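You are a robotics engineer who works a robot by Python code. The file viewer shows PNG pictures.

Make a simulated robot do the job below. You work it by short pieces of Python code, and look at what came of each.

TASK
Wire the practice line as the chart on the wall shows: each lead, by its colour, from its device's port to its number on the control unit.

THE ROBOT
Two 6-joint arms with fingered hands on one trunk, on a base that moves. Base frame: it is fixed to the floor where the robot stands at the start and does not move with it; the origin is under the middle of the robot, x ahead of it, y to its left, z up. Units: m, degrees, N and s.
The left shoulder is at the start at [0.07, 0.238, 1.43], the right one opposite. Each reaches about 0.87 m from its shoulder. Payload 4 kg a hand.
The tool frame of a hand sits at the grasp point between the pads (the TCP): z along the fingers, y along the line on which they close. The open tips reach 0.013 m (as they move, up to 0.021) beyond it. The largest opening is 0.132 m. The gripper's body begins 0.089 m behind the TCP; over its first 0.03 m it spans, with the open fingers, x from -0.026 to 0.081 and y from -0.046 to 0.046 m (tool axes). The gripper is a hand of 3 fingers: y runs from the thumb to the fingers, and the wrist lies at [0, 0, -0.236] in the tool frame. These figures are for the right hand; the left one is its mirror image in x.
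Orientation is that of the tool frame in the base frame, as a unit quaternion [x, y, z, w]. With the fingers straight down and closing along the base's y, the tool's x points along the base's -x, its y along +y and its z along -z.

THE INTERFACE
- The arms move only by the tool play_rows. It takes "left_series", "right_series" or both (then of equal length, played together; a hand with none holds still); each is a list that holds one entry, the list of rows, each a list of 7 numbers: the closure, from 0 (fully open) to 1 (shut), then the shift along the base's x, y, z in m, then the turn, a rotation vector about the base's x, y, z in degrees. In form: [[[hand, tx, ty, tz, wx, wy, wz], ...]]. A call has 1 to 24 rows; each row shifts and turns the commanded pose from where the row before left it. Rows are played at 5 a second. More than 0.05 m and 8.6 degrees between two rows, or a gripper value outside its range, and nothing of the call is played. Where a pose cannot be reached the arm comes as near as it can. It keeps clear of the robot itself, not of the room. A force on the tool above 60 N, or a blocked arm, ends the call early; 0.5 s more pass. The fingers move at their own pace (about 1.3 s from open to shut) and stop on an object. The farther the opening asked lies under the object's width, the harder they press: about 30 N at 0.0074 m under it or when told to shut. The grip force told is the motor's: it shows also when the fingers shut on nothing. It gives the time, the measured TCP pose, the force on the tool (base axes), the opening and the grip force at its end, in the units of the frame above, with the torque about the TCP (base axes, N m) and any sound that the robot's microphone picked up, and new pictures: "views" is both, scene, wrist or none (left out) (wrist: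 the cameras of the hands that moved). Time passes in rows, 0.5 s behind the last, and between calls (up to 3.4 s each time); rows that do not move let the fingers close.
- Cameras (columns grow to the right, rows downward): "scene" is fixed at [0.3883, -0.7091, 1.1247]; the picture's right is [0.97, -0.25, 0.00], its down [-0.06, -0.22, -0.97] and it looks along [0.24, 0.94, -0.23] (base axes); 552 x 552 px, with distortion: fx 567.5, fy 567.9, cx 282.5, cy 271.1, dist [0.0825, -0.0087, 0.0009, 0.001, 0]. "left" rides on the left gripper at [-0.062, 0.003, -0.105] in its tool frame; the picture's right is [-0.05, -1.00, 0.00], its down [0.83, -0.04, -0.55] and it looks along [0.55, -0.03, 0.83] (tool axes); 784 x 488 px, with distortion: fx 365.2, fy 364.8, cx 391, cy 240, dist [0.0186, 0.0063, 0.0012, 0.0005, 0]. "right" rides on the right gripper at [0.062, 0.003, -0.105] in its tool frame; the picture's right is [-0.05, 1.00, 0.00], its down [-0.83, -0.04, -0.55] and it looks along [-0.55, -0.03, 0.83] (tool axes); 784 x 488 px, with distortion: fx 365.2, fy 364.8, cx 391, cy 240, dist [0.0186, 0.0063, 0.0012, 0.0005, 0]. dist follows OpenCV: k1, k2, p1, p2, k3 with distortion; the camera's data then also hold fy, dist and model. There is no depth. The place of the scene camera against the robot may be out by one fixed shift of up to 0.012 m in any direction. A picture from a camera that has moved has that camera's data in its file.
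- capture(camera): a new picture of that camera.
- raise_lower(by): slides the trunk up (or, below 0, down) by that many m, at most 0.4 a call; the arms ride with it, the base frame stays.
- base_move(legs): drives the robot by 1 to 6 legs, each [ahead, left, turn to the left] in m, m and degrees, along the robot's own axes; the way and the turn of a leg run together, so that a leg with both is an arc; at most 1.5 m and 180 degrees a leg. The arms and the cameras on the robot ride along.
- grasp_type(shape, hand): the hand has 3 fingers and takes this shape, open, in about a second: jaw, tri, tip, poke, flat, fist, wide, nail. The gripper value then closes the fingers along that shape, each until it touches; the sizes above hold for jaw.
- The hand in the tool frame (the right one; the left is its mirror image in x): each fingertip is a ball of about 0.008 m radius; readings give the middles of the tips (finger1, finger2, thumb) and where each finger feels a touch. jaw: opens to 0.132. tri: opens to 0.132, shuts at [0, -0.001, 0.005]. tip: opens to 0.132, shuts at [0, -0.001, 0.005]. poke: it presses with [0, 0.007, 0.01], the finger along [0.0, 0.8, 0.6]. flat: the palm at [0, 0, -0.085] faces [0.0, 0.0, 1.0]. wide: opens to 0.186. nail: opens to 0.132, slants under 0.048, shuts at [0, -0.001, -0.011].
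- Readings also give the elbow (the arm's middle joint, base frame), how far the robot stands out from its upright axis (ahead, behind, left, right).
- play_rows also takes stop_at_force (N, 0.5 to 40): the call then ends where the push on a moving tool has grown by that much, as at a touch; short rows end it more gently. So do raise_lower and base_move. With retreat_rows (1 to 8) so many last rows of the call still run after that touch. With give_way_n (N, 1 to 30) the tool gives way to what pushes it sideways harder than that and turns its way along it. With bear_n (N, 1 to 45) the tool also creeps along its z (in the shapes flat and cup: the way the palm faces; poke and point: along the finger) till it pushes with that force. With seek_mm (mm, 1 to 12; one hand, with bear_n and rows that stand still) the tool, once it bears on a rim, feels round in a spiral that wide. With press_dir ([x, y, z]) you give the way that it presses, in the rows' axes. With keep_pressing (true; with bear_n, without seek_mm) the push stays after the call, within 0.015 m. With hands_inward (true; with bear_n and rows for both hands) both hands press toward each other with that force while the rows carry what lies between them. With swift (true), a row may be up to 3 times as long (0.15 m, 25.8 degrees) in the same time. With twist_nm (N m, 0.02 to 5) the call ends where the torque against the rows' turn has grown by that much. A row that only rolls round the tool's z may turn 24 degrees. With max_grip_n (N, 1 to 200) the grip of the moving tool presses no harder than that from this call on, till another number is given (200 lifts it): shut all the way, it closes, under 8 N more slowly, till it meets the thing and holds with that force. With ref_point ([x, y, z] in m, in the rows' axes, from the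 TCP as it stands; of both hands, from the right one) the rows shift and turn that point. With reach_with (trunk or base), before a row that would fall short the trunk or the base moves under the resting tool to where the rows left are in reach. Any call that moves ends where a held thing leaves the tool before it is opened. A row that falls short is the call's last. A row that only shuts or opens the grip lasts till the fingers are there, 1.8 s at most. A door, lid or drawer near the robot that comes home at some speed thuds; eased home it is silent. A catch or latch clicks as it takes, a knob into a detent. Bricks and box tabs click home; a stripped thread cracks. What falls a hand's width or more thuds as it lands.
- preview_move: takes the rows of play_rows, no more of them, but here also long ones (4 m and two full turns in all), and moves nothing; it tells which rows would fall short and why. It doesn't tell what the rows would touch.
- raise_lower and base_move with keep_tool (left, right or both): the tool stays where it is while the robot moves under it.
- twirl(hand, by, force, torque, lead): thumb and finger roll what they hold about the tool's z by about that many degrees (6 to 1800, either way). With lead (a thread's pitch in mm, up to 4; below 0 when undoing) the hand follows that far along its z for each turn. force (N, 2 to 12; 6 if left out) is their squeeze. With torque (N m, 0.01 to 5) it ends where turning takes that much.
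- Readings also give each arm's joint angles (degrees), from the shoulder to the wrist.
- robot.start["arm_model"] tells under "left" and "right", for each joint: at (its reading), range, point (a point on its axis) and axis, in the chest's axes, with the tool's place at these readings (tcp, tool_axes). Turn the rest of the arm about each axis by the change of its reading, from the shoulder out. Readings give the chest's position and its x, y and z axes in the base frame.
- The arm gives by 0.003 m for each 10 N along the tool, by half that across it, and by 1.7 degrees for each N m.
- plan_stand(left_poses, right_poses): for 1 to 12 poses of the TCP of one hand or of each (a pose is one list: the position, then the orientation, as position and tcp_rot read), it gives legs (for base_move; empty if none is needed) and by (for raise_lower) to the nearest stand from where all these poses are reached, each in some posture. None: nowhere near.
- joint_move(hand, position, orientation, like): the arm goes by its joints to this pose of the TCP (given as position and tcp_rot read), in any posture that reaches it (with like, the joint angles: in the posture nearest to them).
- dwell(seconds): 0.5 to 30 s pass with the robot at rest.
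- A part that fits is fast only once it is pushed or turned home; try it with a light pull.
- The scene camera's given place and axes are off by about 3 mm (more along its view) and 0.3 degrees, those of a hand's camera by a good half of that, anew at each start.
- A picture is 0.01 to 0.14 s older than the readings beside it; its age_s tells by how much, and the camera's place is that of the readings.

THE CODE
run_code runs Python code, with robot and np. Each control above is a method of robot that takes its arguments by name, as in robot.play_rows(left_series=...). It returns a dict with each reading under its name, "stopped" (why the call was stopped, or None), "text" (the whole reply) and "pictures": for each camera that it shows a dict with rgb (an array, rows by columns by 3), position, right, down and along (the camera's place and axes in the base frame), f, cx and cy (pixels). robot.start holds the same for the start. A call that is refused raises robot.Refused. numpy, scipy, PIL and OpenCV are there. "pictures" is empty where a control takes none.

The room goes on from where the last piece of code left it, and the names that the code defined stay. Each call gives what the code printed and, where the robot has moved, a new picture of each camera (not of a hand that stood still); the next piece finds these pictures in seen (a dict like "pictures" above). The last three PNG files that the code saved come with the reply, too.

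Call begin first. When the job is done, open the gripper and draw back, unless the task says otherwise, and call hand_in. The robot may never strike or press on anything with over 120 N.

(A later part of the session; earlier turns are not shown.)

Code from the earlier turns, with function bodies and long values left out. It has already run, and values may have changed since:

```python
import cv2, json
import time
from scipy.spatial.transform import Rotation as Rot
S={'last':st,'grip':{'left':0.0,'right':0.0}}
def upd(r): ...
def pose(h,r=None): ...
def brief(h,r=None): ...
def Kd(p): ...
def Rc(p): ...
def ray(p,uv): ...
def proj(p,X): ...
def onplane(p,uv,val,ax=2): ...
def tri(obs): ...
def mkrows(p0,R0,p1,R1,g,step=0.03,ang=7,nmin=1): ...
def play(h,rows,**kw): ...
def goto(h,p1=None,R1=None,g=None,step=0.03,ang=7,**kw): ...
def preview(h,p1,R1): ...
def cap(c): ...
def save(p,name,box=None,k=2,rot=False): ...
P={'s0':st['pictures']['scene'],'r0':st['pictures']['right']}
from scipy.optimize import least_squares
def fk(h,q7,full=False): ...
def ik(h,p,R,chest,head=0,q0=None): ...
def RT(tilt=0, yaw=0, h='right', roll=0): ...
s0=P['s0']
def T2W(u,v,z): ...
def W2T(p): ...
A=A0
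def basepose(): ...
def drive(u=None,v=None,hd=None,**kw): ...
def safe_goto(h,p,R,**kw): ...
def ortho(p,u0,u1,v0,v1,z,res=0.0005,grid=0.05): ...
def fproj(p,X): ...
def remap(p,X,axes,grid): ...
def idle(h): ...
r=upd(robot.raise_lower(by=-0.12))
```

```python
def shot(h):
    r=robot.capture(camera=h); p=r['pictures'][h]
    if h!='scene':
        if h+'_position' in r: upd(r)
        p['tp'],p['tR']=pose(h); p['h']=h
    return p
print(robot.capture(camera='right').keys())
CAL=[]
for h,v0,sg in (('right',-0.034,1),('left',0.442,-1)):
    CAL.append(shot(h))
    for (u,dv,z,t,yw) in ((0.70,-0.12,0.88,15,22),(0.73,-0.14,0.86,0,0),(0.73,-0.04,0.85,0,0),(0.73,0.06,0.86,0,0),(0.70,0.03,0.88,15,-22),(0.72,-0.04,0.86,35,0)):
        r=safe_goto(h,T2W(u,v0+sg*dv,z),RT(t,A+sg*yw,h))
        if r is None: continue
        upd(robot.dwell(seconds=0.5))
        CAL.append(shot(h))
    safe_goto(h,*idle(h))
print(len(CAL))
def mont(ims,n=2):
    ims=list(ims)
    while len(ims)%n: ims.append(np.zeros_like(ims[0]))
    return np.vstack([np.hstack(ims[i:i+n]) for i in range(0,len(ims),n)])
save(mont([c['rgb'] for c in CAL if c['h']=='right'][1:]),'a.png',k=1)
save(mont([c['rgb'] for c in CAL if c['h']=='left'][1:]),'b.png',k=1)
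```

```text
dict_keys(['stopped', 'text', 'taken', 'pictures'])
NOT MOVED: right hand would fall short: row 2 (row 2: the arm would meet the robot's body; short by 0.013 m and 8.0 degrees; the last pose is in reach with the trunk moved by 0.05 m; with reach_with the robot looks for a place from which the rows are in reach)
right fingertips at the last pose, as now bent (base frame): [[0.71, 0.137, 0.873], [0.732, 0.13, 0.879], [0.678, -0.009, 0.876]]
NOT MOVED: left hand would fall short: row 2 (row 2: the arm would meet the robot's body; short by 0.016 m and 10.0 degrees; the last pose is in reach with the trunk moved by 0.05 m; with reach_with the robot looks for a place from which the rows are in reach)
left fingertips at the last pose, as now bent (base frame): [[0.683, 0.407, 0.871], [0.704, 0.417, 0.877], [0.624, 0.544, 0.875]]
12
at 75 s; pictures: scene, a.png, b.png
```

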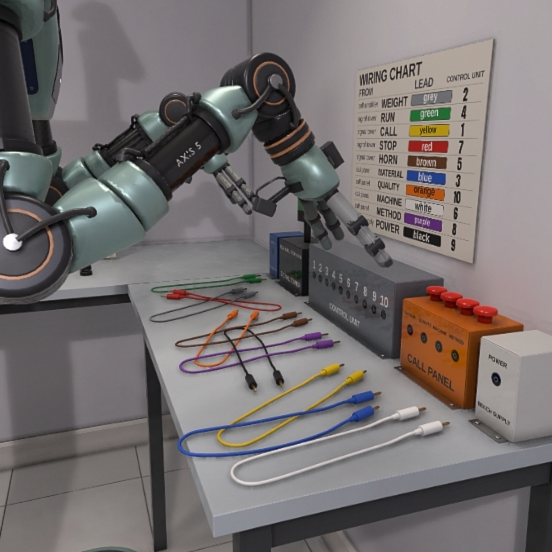

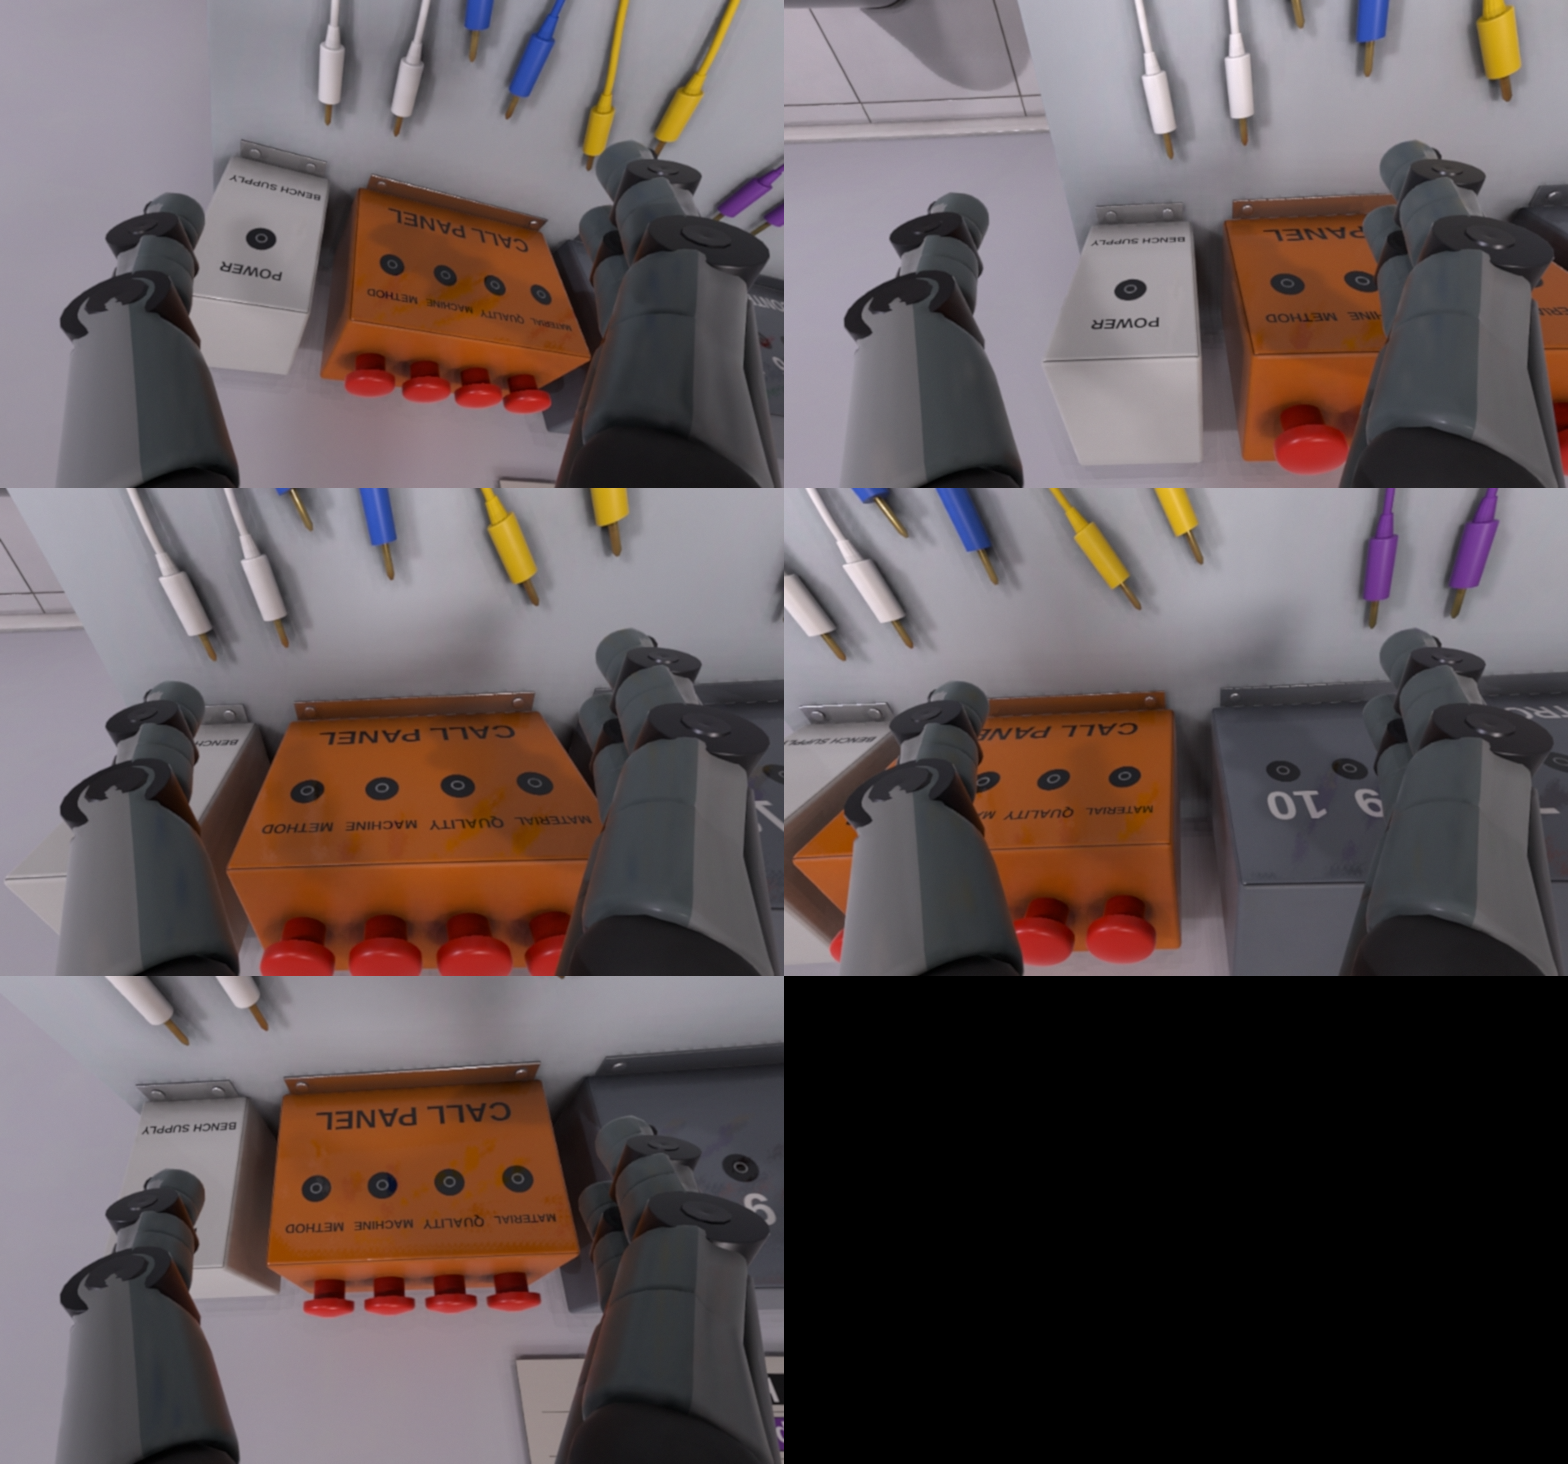

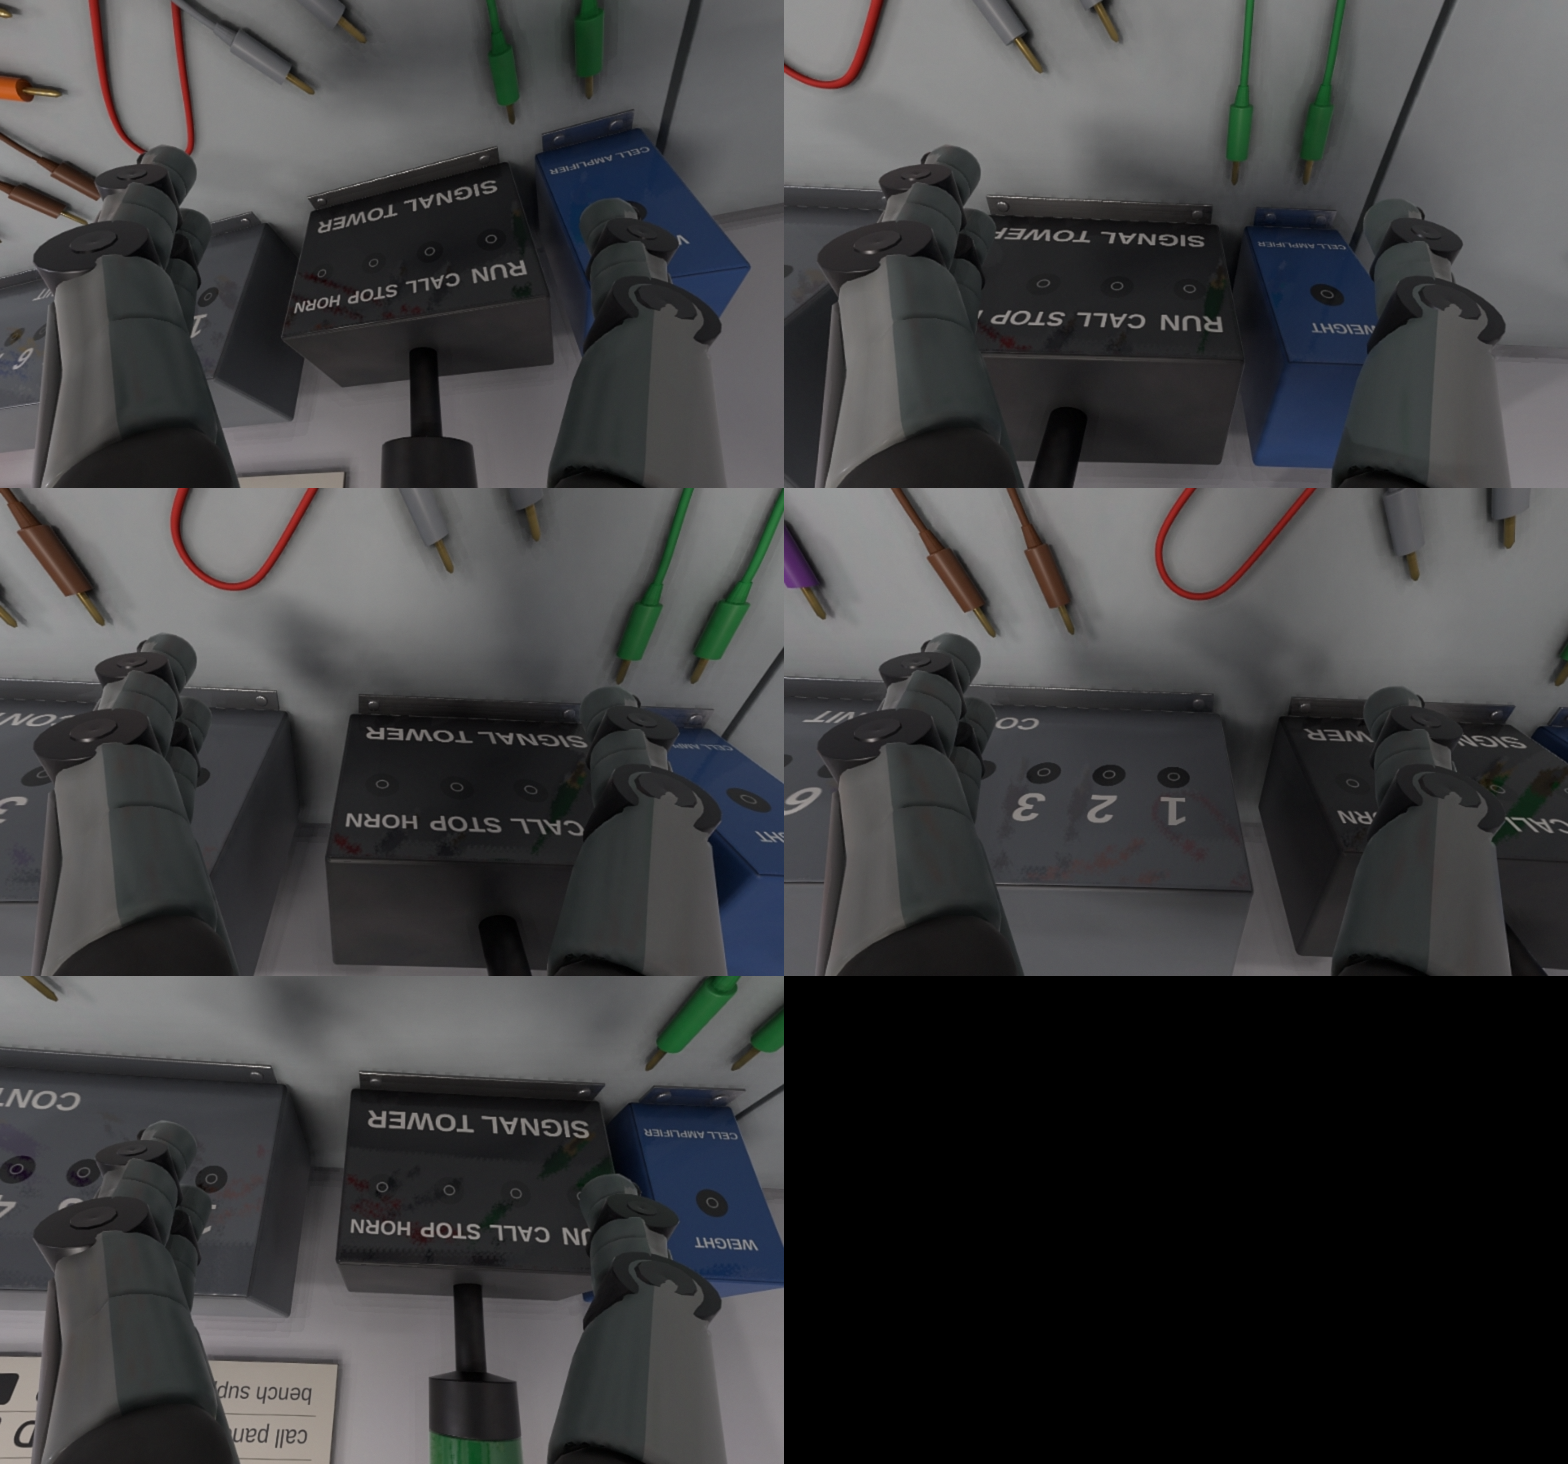

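```python
def TT(obs):
    X,e=tri(obs); return W2T(X),e
C=CAL
print('POWER',TT([(C[1],(261,238)),(C[2],(346,289)),(C[0],(247,128))]))
print('METHOD',TT([(C[1],(392,264)),(C[2],(502,284)),(C[3],(307,302)),(C[5],(316,212))]))
print('MACHINE',TT([(C[1],(445,275)),(C[2],(577,281)),(C[3],(381,300)),(C[5],(382,209))]))
print('QUALITY',TT([(C[1],(494,285)),(C[4],(269,291)),(C[3],(457,297)),(C[5],(449,206))]))
print('MATERIAL',TT([(C[1],(540,295)),(C[4],(341,288)),(C[3],(535,294)),(C[5],(517,202))]))
print('10',TT([(C[4],(499,282)),(C[0],(582,110))]))
print('HORN',TT([(C[7],(321,273)),(C[9],(381,296)),(C[11],(382,211))]))
print('STOP',TT([(C[7],(373,262)),(C[8],(259,284)),(C[9],(456,299)),(C[11],(449,214))]))
print('CALL',TT([(C[7],(430,251)),(C[8],(333,286)),(C[9],(530,302)),(C[11],(516,217))]))
print('RUN',TT([(C[7],(491,238)),(C[8],(405,288))]))
print('WEIGHT',TT([(C[8],(542,293)),(C[9],(749,312)),(C[11],(712,226))]))
print('1',TT([(C[7],(208,295)),(C[10],(389,289)),(C[11],(211,202))]))
print('white tip',TT([(C[1],(328,124)),(C[2],(387,158)),(C[3],(214,171)),(C[5],(187,68))]))
print('green tip',TT([(C[7],(513,123)),(C[8],(451,185)),(C[9],(622,194)),(C[11],(648,92))]))
```

```text
POWER (array([ 0.7966, -0.2019,  0.8173]), [0.0005, 0.0007, 0.0004])
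METHOD (array([ 0.7967, -0.12  ,  0.8177]), [0.0005, 0.0006, 0.0009, 0.001])
MACHINE (array([ 0.7965, -0.0821,  0.8181]), [0.0004, 0.0006, 0.0011, 0.001])
QUALITY (array([ 0.7961, -0.0441,  0.8185]), [0.0005, 0.0005, 0.0007, 0.0011])
MATERIAL (array([ 0.7963, -0.0059,  0.8184]), [0.001, 0.0007, 0.0003, 0.0009])
10 (array([0.794 , 0.0759, 0.8198]), [0.0001, 0.0001])
HORN (array([0.7969, 0.4791, 0.8171]), [0.0004, 0.001, 0.0011])
STOP (array([0.7965, 0.5174, 0.8172]), [0.0005, 0.0003, 0.0009, 0.001])
CALL (array([0.7966, 0.5559, 0.8171]), [0.0001, 0.0005, 0.001, 0.0009])
RUN (array([0.7958, 0.5937, 0.8169]), [0.0003, 0.0003])
WEIGHT (array([0.7956, 0.667 , 0.8177]), [0.001, 0.0015, 0.0008])
1 (array([0.7964, 0.385 , 0.8168]), [0.0006, 0.0009, 0.0002])
white tip (array([ 0.749 , -0.178 ,  0.7552]), [0.0005, 0.0008, 0.0008, 0.001])
green tip (array([0.7632, 0.6222, 0.7547]), [0.0004, 0.0006, 0.0009, 0.001])
at 75 s; pictures: none, as the robot has not moved
```

```python
SOCK={'POWER':-0.2019,'METHOD':-0.120,'MACHINE':-0.082,'QUALITY':-0.044,'MATERIAL':-0.006,'HORN':0.479,'STOP':0.5174,'CALL':0.5555,'RUN':0.5937,'WEIGHT':0.667}
for i in range(1,11): SOCK[str(i)]=0.385-(i-1)*0.0342
U0,Z0=0.7965,0.8175
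def face(p,v0,v1,z0,z1,u=None,res=0.0002,grid=0):
    u=U0 if u is None else u
    zs=np.arange(z1,z0,-res);vs=np.arange(v1,v0,-res);V,Z=np.meshgrid(vs,zs)
    c,s=np.cos(np.radians(A)),np.sin(np.radians(A))
    X=np.stack([c*u-s*V,s*u+c*V,Z],-1)
    return remap(p,X,[(0,zs),(1,vs)],grid)
def sockpatch(p,n,half=0.012):
    v=SOCK[n]; return face(p,v-half+1e-9,v+half,Z0-half+1e-9,Z0+half)
pat=[sockpatch(C[3],n) for n in ('METHOD','MACHINE','QUALITY','MATERIAL')]+[sockpatch(C[5],n) for n in ('METHOD','MACHINE','QUALITY','MATERIAL')]+[sockpatch(C[11],n) for n in ('1','4','HORN','STOP')]+[sockpatch(C[10],n) for n in ('1','2','3','HORN')]
save(mont(pat,4),'a.png',k=2)
```

```text
at 75 s; pictures: a.png
```

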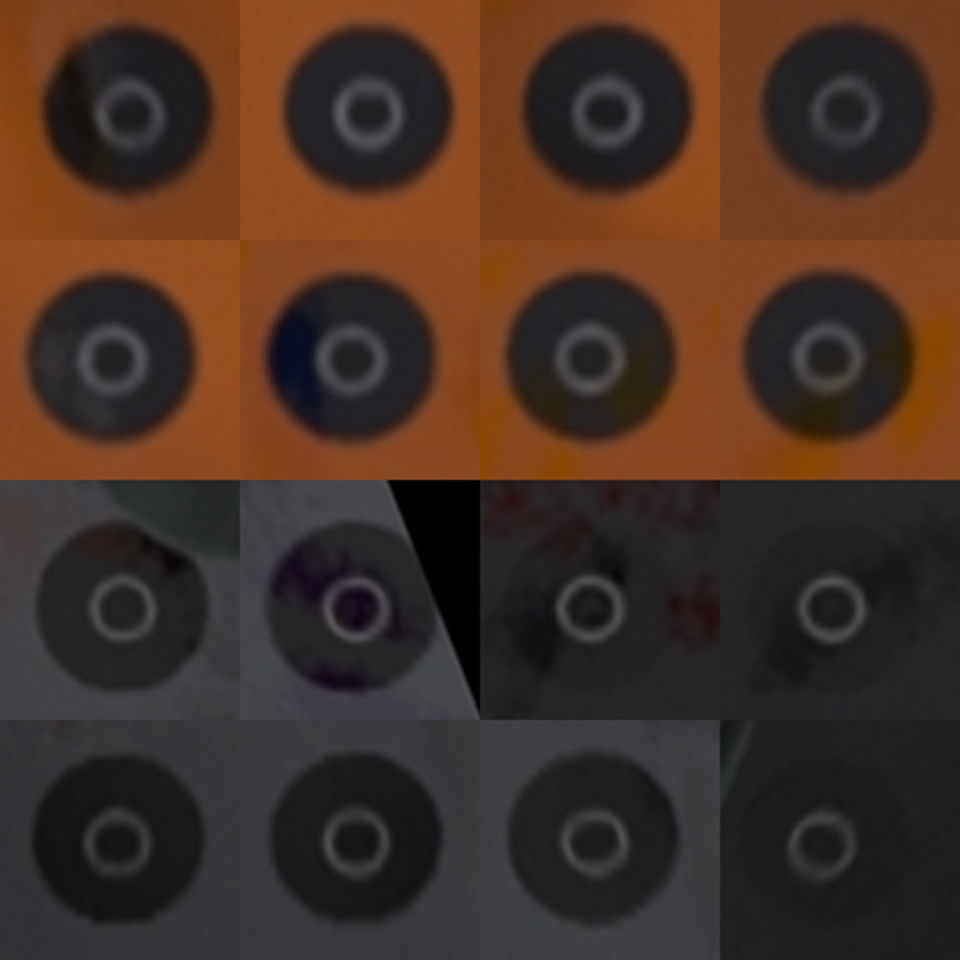

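```python
yy,xx=np.mgrid[-27:28,-27:28]; rr=np.hypot(xx,yy)
TPL=np.exp(-((rr-15)/3.2)**2).astype(np.float32)
def findsock(p,n,half=0.011):
    v=SOCK[n]; uv=proj(p,T2W(U0,v,Z0))
    if not(15<uv[0]<769 and 15<uv[1]<473): return None
    im=face(p,v-half+1e-9,v+half,Z0-half+1e-9,Z0+half).astype(np.float32).mean(2)
    m=cv2.matchTemplate(im,TPL,cv2.TM_CCOEFF_NORMED)
    _,sc,_,(x,y)=cv2.minMaxLoc(m)
    if sc<0.6 or x in(0,m.shape[1]-1) or y in(0,m.shape[0]-1): return None
    dx=0.5*(m[y,x-1]-m[y,x+1])/(m[y,x-1]-2*m[y,x]+m[y,x+1]);dy=0.5*(m[y-1,x]-m[y+1,x])/(m[y-1,x]-2*m[y,x]+m[y+1,x])
    vv=v+half-(x+dx+27)*0.0002; zz=Z0+half-(y+dy+27)*0.0002
    return proj(p,T2W(U0,vv,zz)),vv,zz,sc
OBS=[]
for i,p in enumerate(CAL):
    s=''
    for n in SOCK:
        f=findsock(p,n)
        if f: OBS.append((i,n,f[0])); s+=' %s(%.1f,%.1f)'%(n,(f[1]-SOCK[n])*1e3,(f[2]-Z0)*1e3)
    print(i,s)
# nominal mount
for p in CAL:
    print(p['h'],p['tR'].inv().apply(np.array(p['position'])-p['tp']),(p['tR'].inv()*Rot.from_matrix(Rc(p))).as_rotvec(degrees=True))
```

```text
0  POWER(-0.1,-0.7) METHOD(-0.1,-0.5) MACHINE(0.0,-0.6) QUALITY(0.1,-0.5) MATERIAL(0.3,-0.6) 6(1.3,-0.6) 7(0.8,-0.4) 8(0.9,-0.4) 9(0.6,-0.4) 10(0.5,-0.4)
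1  POWER(0.3,0.3) METHOD(0.2,0.5) MACHINE(0.2,0.6) QUALITY(0.3,0.6) MATERIAL(0.4,0.8)
2  POWER(-0.8,-1.1) METHOD(0.2,-0.9) MACHINE(0.6,-0.8)
3  METHOD(-0.9,0.6) MACHINE(-0.8,0.7) QUALITY(-0.6,0.8) MATERIAL(-0.5,0.9)
4  MACHINE(-1.0,-0.8) QUALITY(-0.9,-0.7) MATERIAL(-0.8,-0.7) 9(-0.7,-0.4) 10(-0.6,-0.6)
5  METHOD(0.9,0.0) MACHINE(0.9,0.1) QUALITY(1.1,0.2) MATERIAL(1.3,0.3) 9(2.0,0.6)
6  HORN(0.5,0.9) STOP(0.1,0.9) CALL(-0.0,0.8) RUN(-0.1,0.9) WEIGHT(-0.2,0.9) 1(-0.4,1.0) 2(-0.2,0.9) 3(0.2,0.8) 4(0.6,0.9) 5(1.0,0.9) 6(1.4,0.8)
7  HORN(0.2,-0.6) STOP(-0.1,-0.6) CALL(-0.1,-0.6) RUN(-0.1,-0.6) 1(-0.8,-0.5)
8  STOP(-0.6,-1.1) CALL(-0.3,-1.2) RUN(-0.1,-1.3) WEIGHT(0.6,-1.6)
9  HORN(-0.3,0.4) STOP(-0.4,0.4) CALL(-0.2,0.5) WEIGHT(0.2,0.6)
10  HORN(1.9,-0.5) CALL(2.2,-0.6) 1(0.3,-0.2) 2(0.4,-0.1) 3(0.6,-0.1)
11  HORN(1.0,-0.8) STOP(0.9,-0.8) CALL(1.0,-0.8) WEIGHT(1.6,-0.8) 1(-0.2,-0.8) 3(0.2,-0.9)
right [ 0.0617  0.0018 -0.1043] [-25.7063 -27.3205  90.0347]
right [ 0.061   0.0025 -0.1032] [-26.1243 -27.2649  90.1402]
right [ 0.0611  0.0014 -0.1041] [-25.8698 -27.1813  89.9433]
right [ 0.0607  0.0019 -0.1054] [-25.9961 -27.2563  89.898 ]
right [ 0.0602  0.0014 -0.1035] [-25.9608 -27.237   90.157 ]
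right [ 0.0615  0.0045 -0.1046] [-25.9759 -27.0703  89.9642]
left [-0.0608  0.0026 -0.1032] [-25.8981  27.3764 -89.9961]
left [-0.0628  0.0024 -0.103 ] [-25.8839  27.251  -89.9946]
left [-0.0609  0.0039 -0.1056] [-25.976   27.4252 -90.0037]
left [-0.0624  0.0043 -0.1056] [-25.9483  27.4156 -89.8472]
left [-0.0611  0.0018 -0.1034] [-25.9352  27.1269 -90.162 ]
left [-0.0634  0.0031 -0.1042] [-26.1217  27.4706 -90.0007]
at 75 s; pictures: none, as the robot has not moved
```

```python
MP={'right':np.array([0.062,0.003,-0.105]),'left':np.array([-0.062,0.003,-0.105])}
MR={h:Rot.concatenate([p['tR'].inv()*Rot.from_matrix(Rc(p)) for p in CAL if p['h']==h]).mean() for h in MP}
def setcam(p,pos,R):
    q=dict(p);M=R.as_matrix();q['position']=pos;q['right'],q['down'],q['along']=M[:,0],M[:,1],M[:,2];return q
def avgcam(p):
    h=p['h'];pos=0.5*(np.array(p['position'])+p['tp']+p['tR'].apply(MP[h]))
    R=Rot.concatenate([Rot.from_matrix(Rc(p)),p['tR']*MR[h]]).mean()
    return pos,R
names=['POWER','METHOD','MACHINE','QUALITY','MATERIAL','HORN','STOP','CALL','RUN','WEIGHT']
AV=[avgcam(p) for p in CAL]
def unpack(x):
    a,u0,z0,v1,pit=x[:5];vs=dict(zip(names,x[5:15]))
    for i in range(1,11):vs[str(i)]=v1-(i-1)*pit
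    return a,u0,z0,vs,{'right':x[15:21],'left':x[21:27]},x[27:].reshape(-1,6)
def res(x):
    a,u0,z0,vs,mo,pv=unpack(x);c,s=np.cos(np.radians(a)),np.sin(np.radians(a));out=[]
    cams=[]
    for p,(pos,R),d in zip(CAL,AV,pv):
        m=mo[p['h']]
        cams.append(setcam(p,pos+p['tR'].apply(m[:3]*1e-3)+d[:3]*1e-3,Rot.from_rotvec(d[3:],degrees=True)*R*Rot.from_rotvec(m[3:],degrees=True)))
    for i,n,uv in OBS:
        out+=list((np.array(fproj(cams[i],np.array([c*u0-s*vs[n],s*u0+c*vs[n],z0])))-uv)/0.2)
    for h in mo: out+=list(mo[h]/np.array([1.2]*3+[0.17]*3))
    out+=list((pv/np.array([0.5]*3+[0.08]*3)).ravel())
    return np.array(out)
x0=np.r_[A,U0,Z0,0.385,0.034,[SOCK[n] for n in names],np.zeros(12+6*len(CAL))]
sol=least_squares(res,x0,x_scale=np.r_[0.1,[1e-3]*14,np.ones(len(x0)-15)])
a,u0,z0,vs,MO,pv=unpack(sol.x)
print(a,u0,z0,sol.x[4],{k:round(v,4) for k,v in vs.items()});print(MO);print(pv.std(0),np.std(sol.fun[:2*len(OBS)])*0.2)
cov=np.linalg.inv(sol.jac.T@sol.jac);print(np.sqrt(np.diag(cov))[[0,1,2,3,15,16,17,18,19,20]])
```

```text
5.623709950264274 0.7961732908245202 0.8187899196197646 0.03402323588429648 {'POWER': np.float64(-0.2032), 'METHOD': np.float64(-0.1213), 'MACHINE': np.float64(-0.0834), 'QUALITY': np.float64(-0.0454), 'MATERIAL': np.float64(-0.0074), 'HORN': np.float64(0.4768), 'STOP': np.float64(0.5149), 'CALL': np.float64(0.553), 'RUN': np.float64(0.591), 'WEIGHT': np.float64(0.6641), '1': np.float64(0.3817), '2': np.float64(0.3477), '3': np.float64(0.3137), '4': np.float64(0.2796), '5': np.float64(0.2456), '6': np.float64(0.2116), '7': np.float64(0.1776), '8': np.float64(0.1436), '9': np.float64(0.1095), '10': np.float64(0.0755)}
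{'right': array([-1.0125,  0.7287, -0.0334, -0.0649, -0.1625, -0.1548]), 'left': array([-0.3301,  0.7574, -0.8643,  0.0216, -0.0694, -0.0557])}
[0.2716 0.252  0.3283 0.0345 0.032  0.0348] 0.049055230434703674
[0.0701 0.0006 0.0006 0.0011 0.6167 0.8871 0.6208 0.1279 0.081  0.0571]
at 75 s; pictures: none, as the robot has not moved
```

```python
A=float(a);U0=float(u0);Z0=float(z0);SOCK={k:float(v) for k,v in vs.items()}
def fix(p):
    pos,R=avgcam(p);m=MO[p['h']]
    q=setcam(p,pos+p['tR'].apply(m[:3]*1e-3),R*Rot.from_rotvec(m[3:],degrees=True))
    # tool pose consistent with this camera
    tR=R*MR[p['h']].inv(); q['tR']=tR; q['tp']=pos-tR.apply(MP[p['h']])
    return q
def look(h):
    return fix(shot(h))
drive(u=0.18,v=0.36)
safe_goto('left',T2W(0.72,0.655,0.86),RT(0,A,'left'),g=0.0)
goto('left',T2W(0.72,0.655,0.80),RT(0,A,'left'),g=0.6); upd(robot.dwell(seconds=0.5));brief('left')
g1=look('left')
save(ortho(g1,0.68,0.78,0.60,0.69,0.756,res=0.0001,grid=0.01),'a.png',k=1)
```

```text
base (array([0.1824, 0.3587]), 5.5) None chest z 1.3086
left t 79.9 p [0.6521 0.7227 0.8003] rpy [-179.8   -0.1    5.8] F [-0.6, -0.4, 0.9] w 0.0533 gf 0.0 J [22.7, 7.6, 0.0, 74.3, 6.9, -96.9, -91.9] stop None
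at 80 s; pictures: scene, right, left, a.png
```

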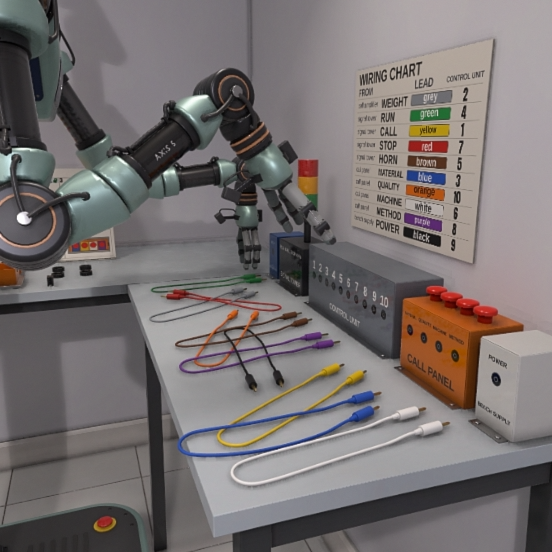

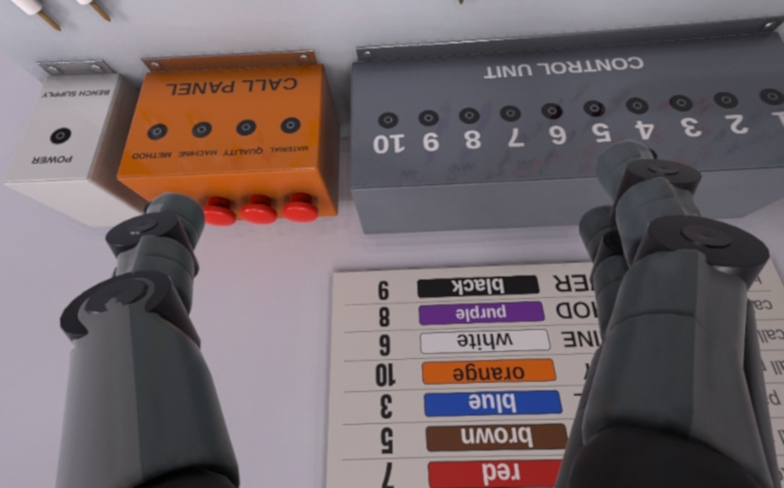

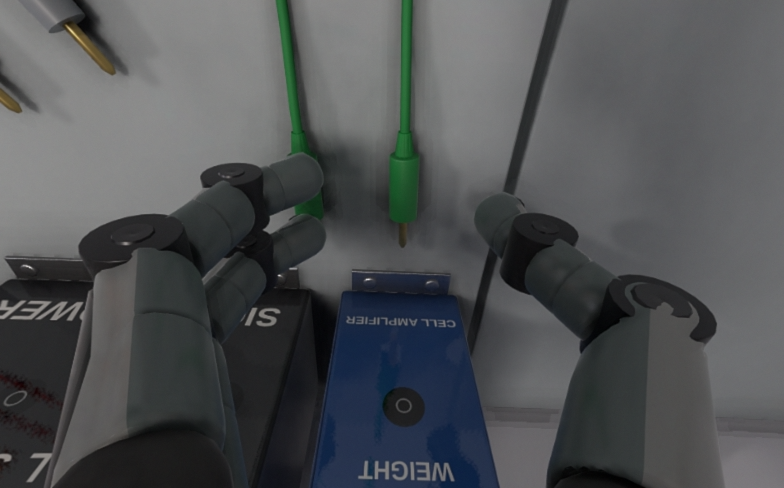

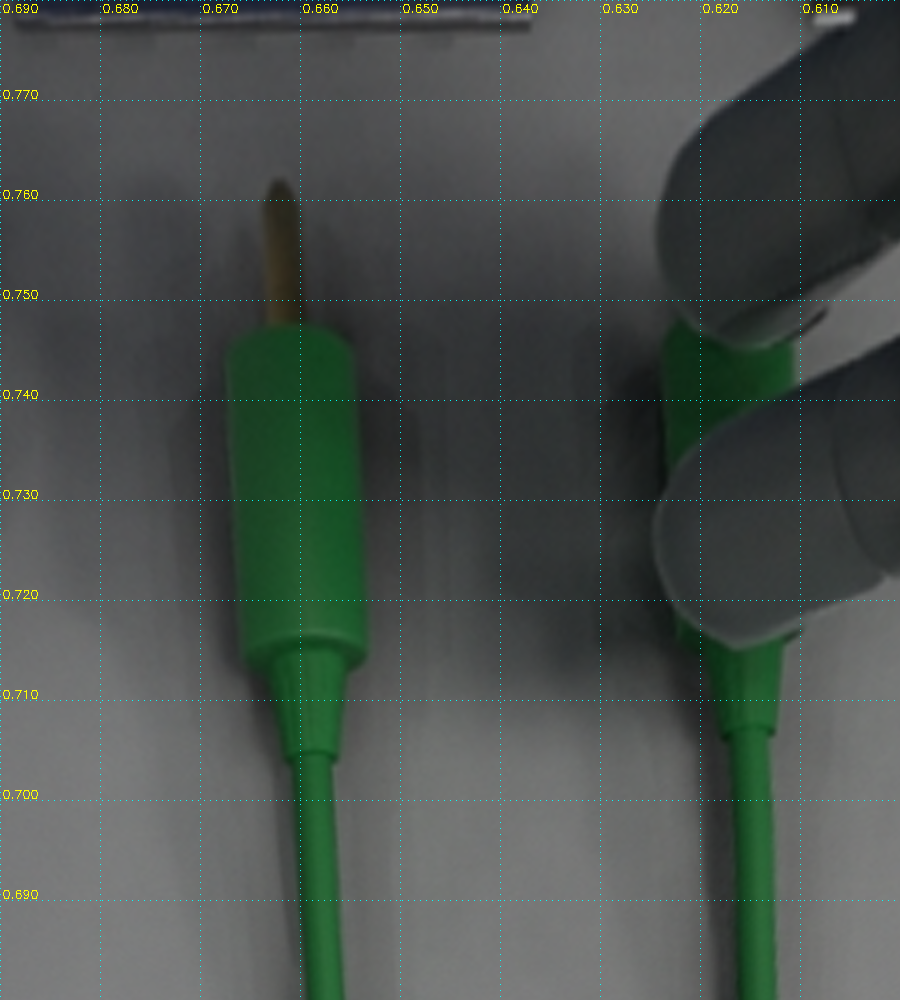

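```python
from scipy.optimize import minimize
from scipy.ndimage import map_coordinates, gaussian_filter
ZP=0.756
def adir(hd,pit=0):
    return np.array([np.cos(np.radians(hd+A))*np.cos(np.radians(pit)),np.sin(np.radians(hd+A))*np.cos(np.radians(pit)),np.sin(np.radians(pit))])
def sil(o,f,d,pin=True,RB=0.0064):
    # f: centre of the body's front face, d: axis (toward the pin tip). returns points and outward offsets
    pts=[];nrm=[];w=[]
    vw=f-0.015*d-o; vp=vw-(vw@d)*d; D=np.linalg.norm(vp); vp/=D
    n=np.cross(d,vp); 
    def side(s,r,wt):
        for sg in(1,-1):
            k=r/D; m=sg*n*np.sqrt(1-k*k)-vp*k
            pts.append(f+s*d+r*m);nrm.append(m);w.append(wt)
    for s in np.linspace(-0.028,-0.002,14): side(s,RB,1)
    for s in np.linspace(-0.039,-0.034,4): side(s,0.0026+(s+0.04)*0.13,0.7)
    beh=(vw@d)>0
    if pin:
        for s in np.linspace(0.005 if beh else 0.002,0.015,8): side(s,0.0019,1.2)
        pts.append(f+0.018*d);nrm.append(d);w.append(3)
    for th in np.radians([-60,-45,-30,30,45,60]):
        m=np.cos(th)*(-vp if beh else vp)+np.sin(th)*n
        pts.append(f+(RB-0.0002)*m);nrm.append(d);w.append(1)
    for th in np.radians([-70,-55,-45,45,55,70]):
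        m=np.cos(th)*(vp if beh else -vp)+np.sin(th)*n
        pts.append(f-0.030*d+(RB-0.0002)*m);nrm.append(-d);w.append(1)
    return np.array(pts),np.array(nrm),np.array(w)
def prep(p,sg=0.7):
    return gaussian_filter(np.sqrt(p['rgb'].astype(np.float32)/255),(sg,sg,0))
def escore(p,im,f,d,dl=1.2,**kw):
    pts,nr,w=sil(np.array(p['position']),f,d,**kw)
    a=np.array(fproj(p,pts)).T;b=np.array(fproj(p,pts+nr*0.0005)).T;t=b-a;t/=np.linalg.norm(t,axis=1)[:,None]+1e-9
    q=np.r_[a+dl*t,a-dl*t].astype(np.float32)
    v=np.stack([map_coordinates(im[...,c],[q[:,1],q[:,0]],order=1,mode='nearest') for c in range(3)],1)
    df=v[:len(a)]-v[len(a):]; lum=df.mean(1,keepdims=True)
    e=np.sqrt((lum[:,0]**2)*3+4*((df-lum)**2).sum(1))
    return (np.sqrt(e+0.01)*w).sum()/w.sum()
def fitflat(p,u,v,hd,z=None,rng=0.006,ra=10):
    # (u,v): body centre. returns centre u,v, heading
    z=ZP if z is None else z
    im2=prep(p,1.6);im=prep(p)
    def sc(x,im,dl):
        d=adir(x[2]);return -escore(p,im,T2W(x[0]*1e-3,x[1]*1e-3,z)+0.015*d,d,dl)
    d0=np.array([np.cos(np.radians(hd)),np.sin(np.radians(hd))]);n0=np.array([-d0[1],d0[0]])
    cand=[np.r_[np.array([u,v])*1e3+a_*d0+b_*n0,hd+c_] for a_ in np.arange(-rng*1e3,rng*1e3+.1,3) for b_ in np.arange(-rng*1e3,rng*1e3+.1,1.5) for c_ in np.arange(-ra,ra+.1,5)]
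    cand.sort(key=lambda x:sc(x,im2,2.5));best=None
    for x in cand[:5]:
        for im_,dl in((im2,2.5),(im,1.2)):
            s=minimize(sc,x,args=(im_,dl),method='Nelder-Mead',options=dict(initial_simplex=x+np.r_[np.zeros((1,3)),np.diag([1.5,1.,2])],xatol=0.03,fatol=1e-5));x=s.x
        if best is None or s.fun<best.fun:best=s
    x=best.x;return x[0]*1e-3,x[1]*1e-3,x[2],-best.fun
def overlay(p,f,d,k=4,half=90,extra=(),ctr=None):
    pts,_,_=sil(np.array(p['position']),f,d);uv=np.array(fproj(p,pts)).T
    c=proj(p,f-0.01*d) if ctr is None else ctr;x0,y0=int(c[0]-half),int(c[1]-half)
    M=np.array([[k,0,-k*x0+(k-1)/2],[0,k,-k*y0+(k-1)/2]],float)
    im=cv2.warpAffine(p['rgb'],M,(2*half*k,2*half*k),flags=cv2.INTER_CUBIC)
    im=np.clip(255*(im/255.)**0.75,0,255).astype(np.uint8)
    for q in uv: cv2.circle(im,tuple(int(round(t)) for t in M@np.r_[q,1]),1,(255,0,255),-1)
    for X in extra: cv2.drawMarker(im,tuple(int(round(t)) for t in M@np.r_[proj(p,X),1]),(0,255,255),cv2.MARKER_CROSS,12,1)
    return np.ascontiguousarray(im[::-1,::-1])
t0=time.time();pl=fitflat(g1,0.731,0.662,0);print(pl,time.time()-t0)
d=adir(pl[2]);save(overlay(g1,T2W(pl[0],pl[1],ZP)+0.015*d,d),'a.png',k=1)
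BACK=0.0065
gp=T2W(pl[0],pl[1],0.775)-BACK*d
goto('left',gp+[0,0,0.01],RT(0,A+pl[2],'left'),g=0.8)
goto('left',gp,RT(0,A+pl[2],'left'));brief('left')
r=play('left',[[0.8,0,0,-0.002,0,0,0]]*10,stop_at_force=3);brief('left');print(r['text'])
```

```text
(np.float64(0.7291120590347144), np.float64(0.660246192787494), np.float64(3.1573751511807), np.float64(0.4116701576474141)) 2.1353530883789062
left t 81.5 p [0.6549 0.7286 0.7774] rpy [-179.9   -0.4    8.6] F [0.6, 0.6, 0.3] w 0.0257 gf 0.0 J [23.2, 7.8, 0.0, 69.2, 7.1, -92.0, -89.7] stop None
STOPPED stopped in row 7 (left hand): the force on the tool changed by as much as was asked; the commanded pose now lies on the row's line, as far along as the tool got
left t 83.5 p [0.6539 0.7277 0.7647] rpy [-179.9   -0.4    8.6] F [0.8, 0.2, -0.3] w 0.026 gf 0.1 J [23.3, 7.7, 0.0, 67.0, 7.0, -89.9, -90.0] stop stopped in row 7 (left hand): the force on the tool changed by as much as was asked; the commanded pose now lies on the row's line, as far along as the tool got
time: 83.5
left_position: [0.6539, 0.7277, 0.7647]
left_tcp_rot: [0.997, 0.075, 0.003, -0.001]
left_ft_force: [0.8, 0.2, -0.3]
left_torque: [0.02, 0.0, -0.01]
left_gripper_width: 0.026
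left_gripper_force: 0.1
left_shape: jaw
left_fingertips: [[-0.0126, 0.0207, 0.0054], [0.0125, 0.0206, 0.0057], [-0.0003, -0.0217, 0.0047]]
left_touch: [-, -, [-0.0052, -0.0254, 0.0148]]
left_joint angles: [23.3, 7.7, 0.0, 67.0, 7.0, -89.9, -90.0]
left_elbow: [0.3392, 0.6762, 1.0281]
right_position: [0.6464, 0.1441, 0.9762]
right_tcp_rot: [-0.047, 0.953, 0.017, 0.298]
right_ft_force: [-0.7, -0.1, -0.1]
right_torque: [-0.01, -0.01, 0.02]
right_gripper_width: 0.1316
right_gripper_force: 0.1
right_shape: jaw
right_fingertips: [[0.0118, 0.0739, 0.0053], [-0.012, 0.0745, 0.0042], [0.0003, -0.075, 0.0039]]
right_joint angles: [-4.3, 20.0, 0.0, 133.3, 15.7, -92.4, -76.3]
right_elbow: [0.2561, 0.037, 1.005]
left joints allow a turn about the tool's z of: [80.0, -260.0]
trunk travel left (down, up): [-0.755, 0.185]
robot x, y, heading: [0.1464, 0.3749, 5.5]
stands out: [0.58, 0.263, 0.365, 0.413]
chest position: [0.1473, 0.3752, 1.3093]
chest axes: [[0.9952, 0.0975, -0.0021], [-0.0975, 0.9952, 0.0001], [0.0021, 0.0001, 1.0]]
stopped in row 7 (left hand): the force on the tool changed by as much as was asked; the commanded pose now lies on the row's line, as far along as the tool got
at 83 s; pictures: scene, left, a.png
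```

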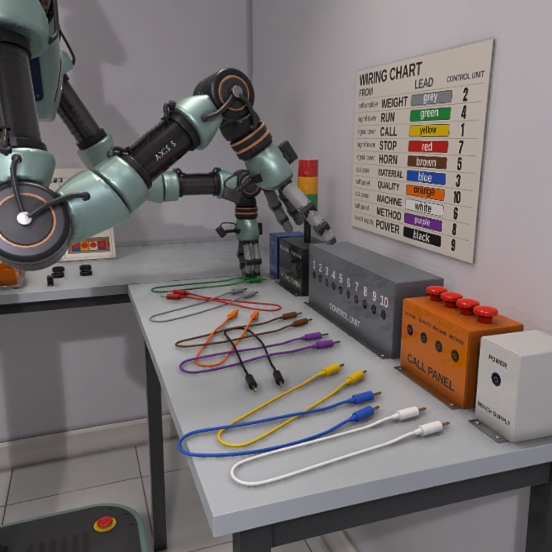

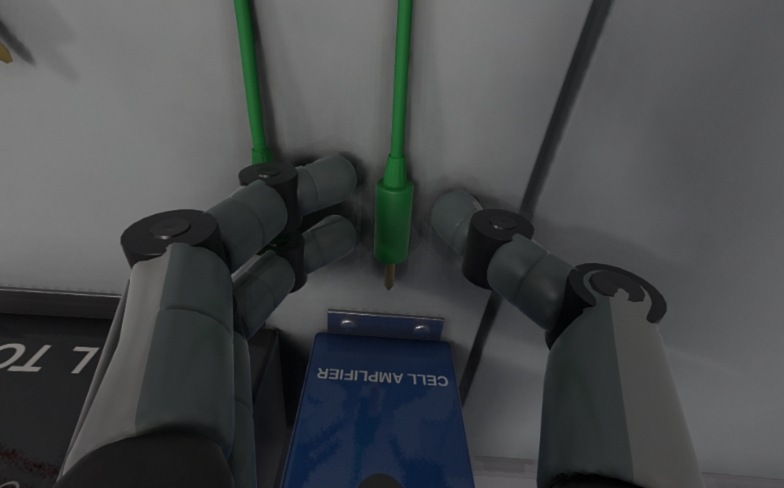

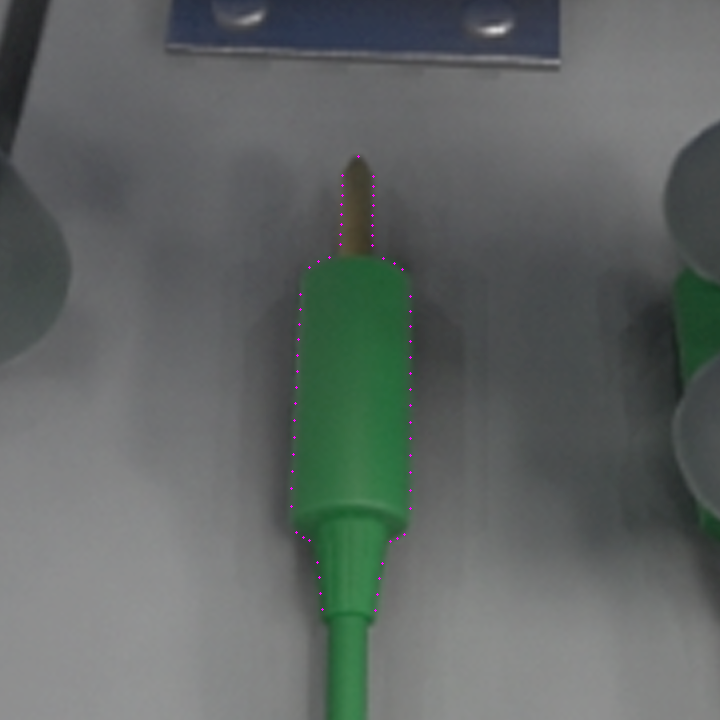

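```python
def fing(h,r=None):
    r=r or S['last']; print('  w',r[h+'_gripper_width'],'gf',r[h+'_gripper_force'],'tips',r[h+'_fingertips'],'touch',r.get(h+'_touch'))
r=play('left',[[1,0,0,0,0,0,0]]*3,max_grip_n=15);brief('left');fing('left')
g2=look('left')
r=play('left',[[1,0,0,0.005,0,0,0]]*4);brief('left');fing('left')
g3=look('left')
save(np.hstack([g2['rgb'][100:340,250:550],g3['rgb'][100:340,250:550]]),'a.png',k=3,rot=True)
```

```text
left t 84.5 p [0.6538 0.7279 0.7651] rpy [-179.9   -0.4    8.6] F [0.1, 0.6, 0.1] w 0.0064 gf 5.5 J [23.3, 7.7, 0.0, 67.0, 7.0, -89.9, -90.0] stop None
  w 0.0064 gf 5.5 tips [[-0.012, 0.0128, 0.0047], [0.0119, 0.0136, 0.0052], [0.0, -0.0129, 0.0056]] touch [[-0.0096, 0.0069, 0.008], [0.0111, 0.0065, 0.0081], [-0.0002, -0.0066, 0.008]]
left t 85.8 p [0.6553 0.7278 0.785 ] rpy [-179.9   -0.5    8.6] F [0.1, 0.9, 0.0] w 0.0053 gf 5.2 J [23.0, 8.0, 0.0, 71.1, 7.3, -93.6, -89.5] stop None
  w 0.0053 gf 5.2 tips [[-0.0119, 0.0133, 0.0057], [0.0115, 0.0119, 0.0058], [-0.0002, -0.0113, 0.0042]] touch [[-0.0087, 0.0073, 0.0077], [0.0116, 0.0064, 0.0085], [0.0005, -0.0048, 0.0075]]
at 86 s; pictures: scene, left, a.png
```

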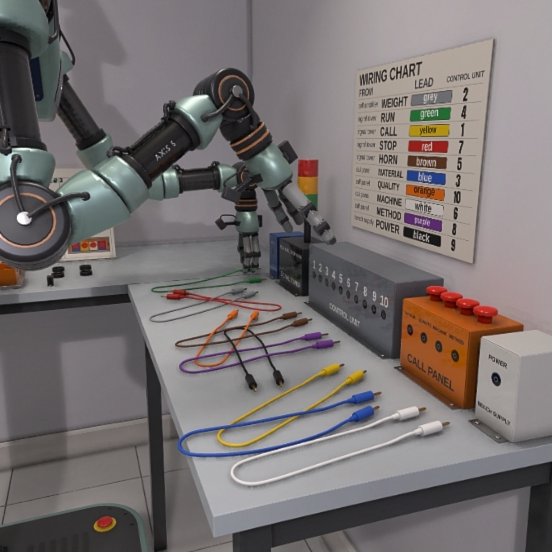

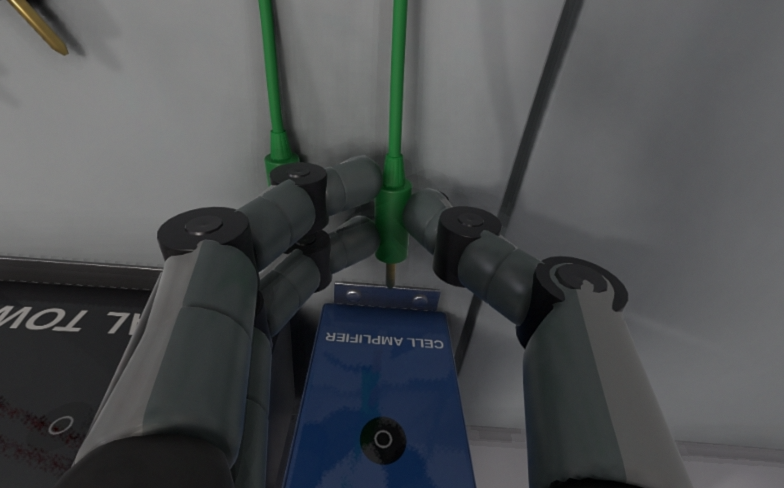

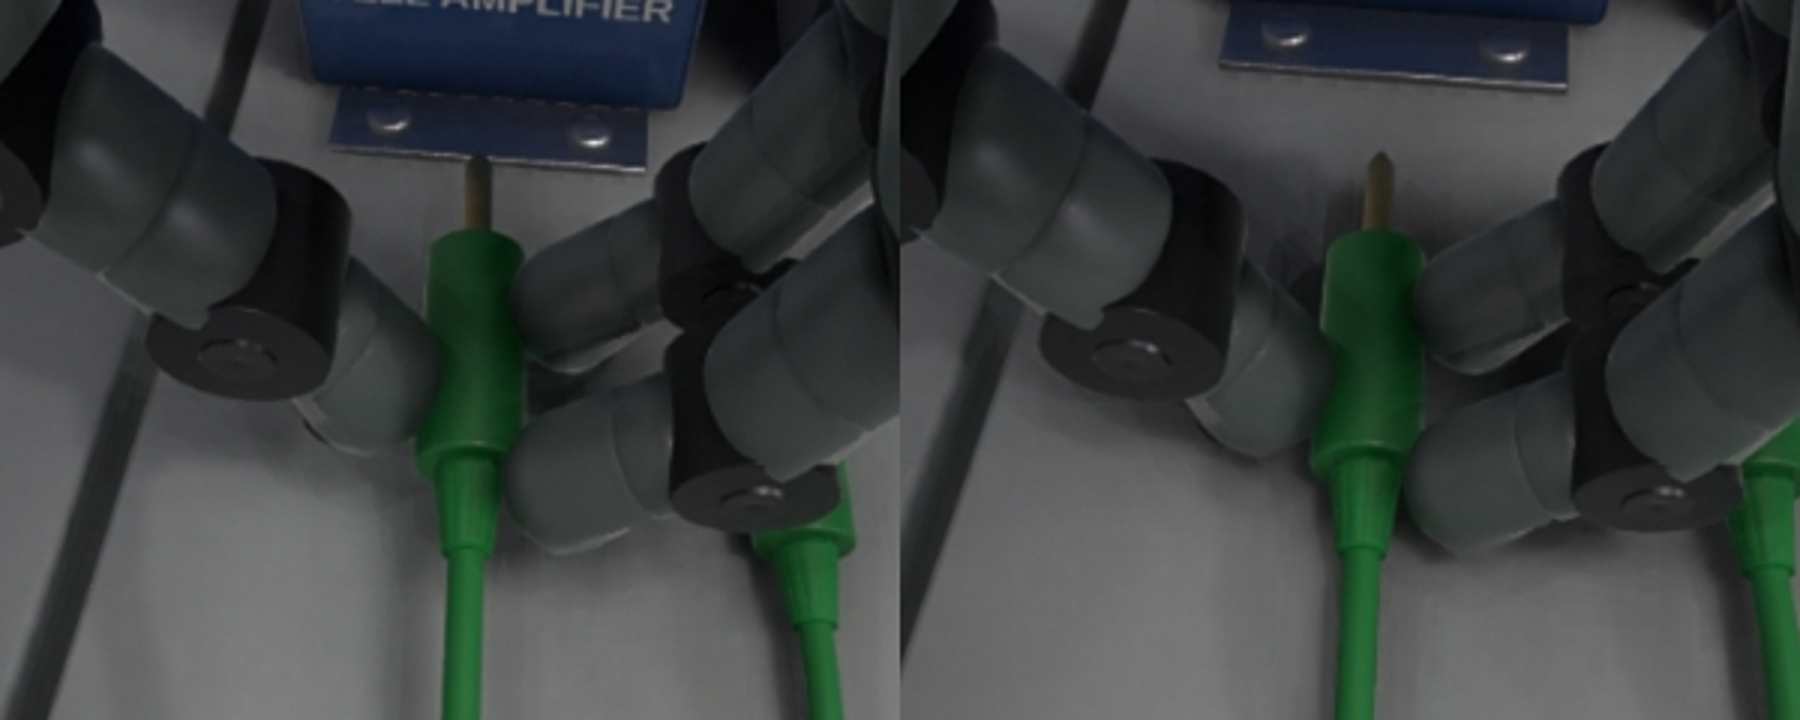

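```python
print('pole foot',TT([(C[7],(424,352)),(C[8],(285,411)),(C[9],(498,431)),(C[11],(468,312))]))
# lamp edges in left idle view and in the scene
print('lamp top',TT([(C[6],(450,446)),(P['l5'],(410,315)),(P['s1'],(308,161))]))
print('lamp bottom',TT([(C[6],(445,243)),(P['l5'],(410,207)),(P['s1'],(308,221))]))
s1=P['s1']
for uv in ((298,165),(319,165)): print(W2T(onplane(s1,uv,0.615,1)))
# plate in s0 (hand at 0.5452,-0.2355,1.0299)
for uv in ((1140,236),(1138,348),(1092,160),(1092,60),(1088,380)):
    print(onplane(s0,np.array(uv)/3,-0.2355,1)-[0.5452,-0.2355,1.0299],onplane(s0,np.array(uv)/3,-0.26,1)-[0.5452,-0.2355,1.0299])
for uv in ((302,100),(301,118),(300,15),(287,70)):
    print(onplane(s1,uv,0.04,1)-[0.5539,0.0409,1.0322])
save(s1,'a.png',box=(180,0,340,240),k=5)
```

```text
pole foot (array([0.8395, 0.5353, 0.863 ]), [0.0013, 0.0016, 0.0011, 0.0013])
lamp top (array([0.8419, 0.5353, 1.0636]), [0.0009, 0.0031, 0.0036])
lamp bottom (array([0.84  , 0.5344, 0.9153]), [0.0042, 0.0048, 0.009])
[0.8176 0.5375 1.0582]
[0.8697 0.5323 1.0575]
[0.0477 0.     0.1412] [ 0.0372 -0.0245  0.1388]
[ 0.0487 -0.      0.1111] [ 0.038  -0.0245  0.1103]
[0.0325 0.     0.1606] [ 0.0227 -0.0245  0.1572]
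[ 0.0313 -0.      0.1856] [ 0.0216 -0.0245  0.1809]
[0.0338 0.     0.1024] [ 0.0239 -0.0245  0.102 ]
[ 0.05   -0.0009  0.1379]
[ 0.0489 -0.0009  0.1154]
[ 0.0463 -0.0009  0.2386]
[ 0.0296 -0.0009  0.174 ]
at 86 s; pictures: a.png
```

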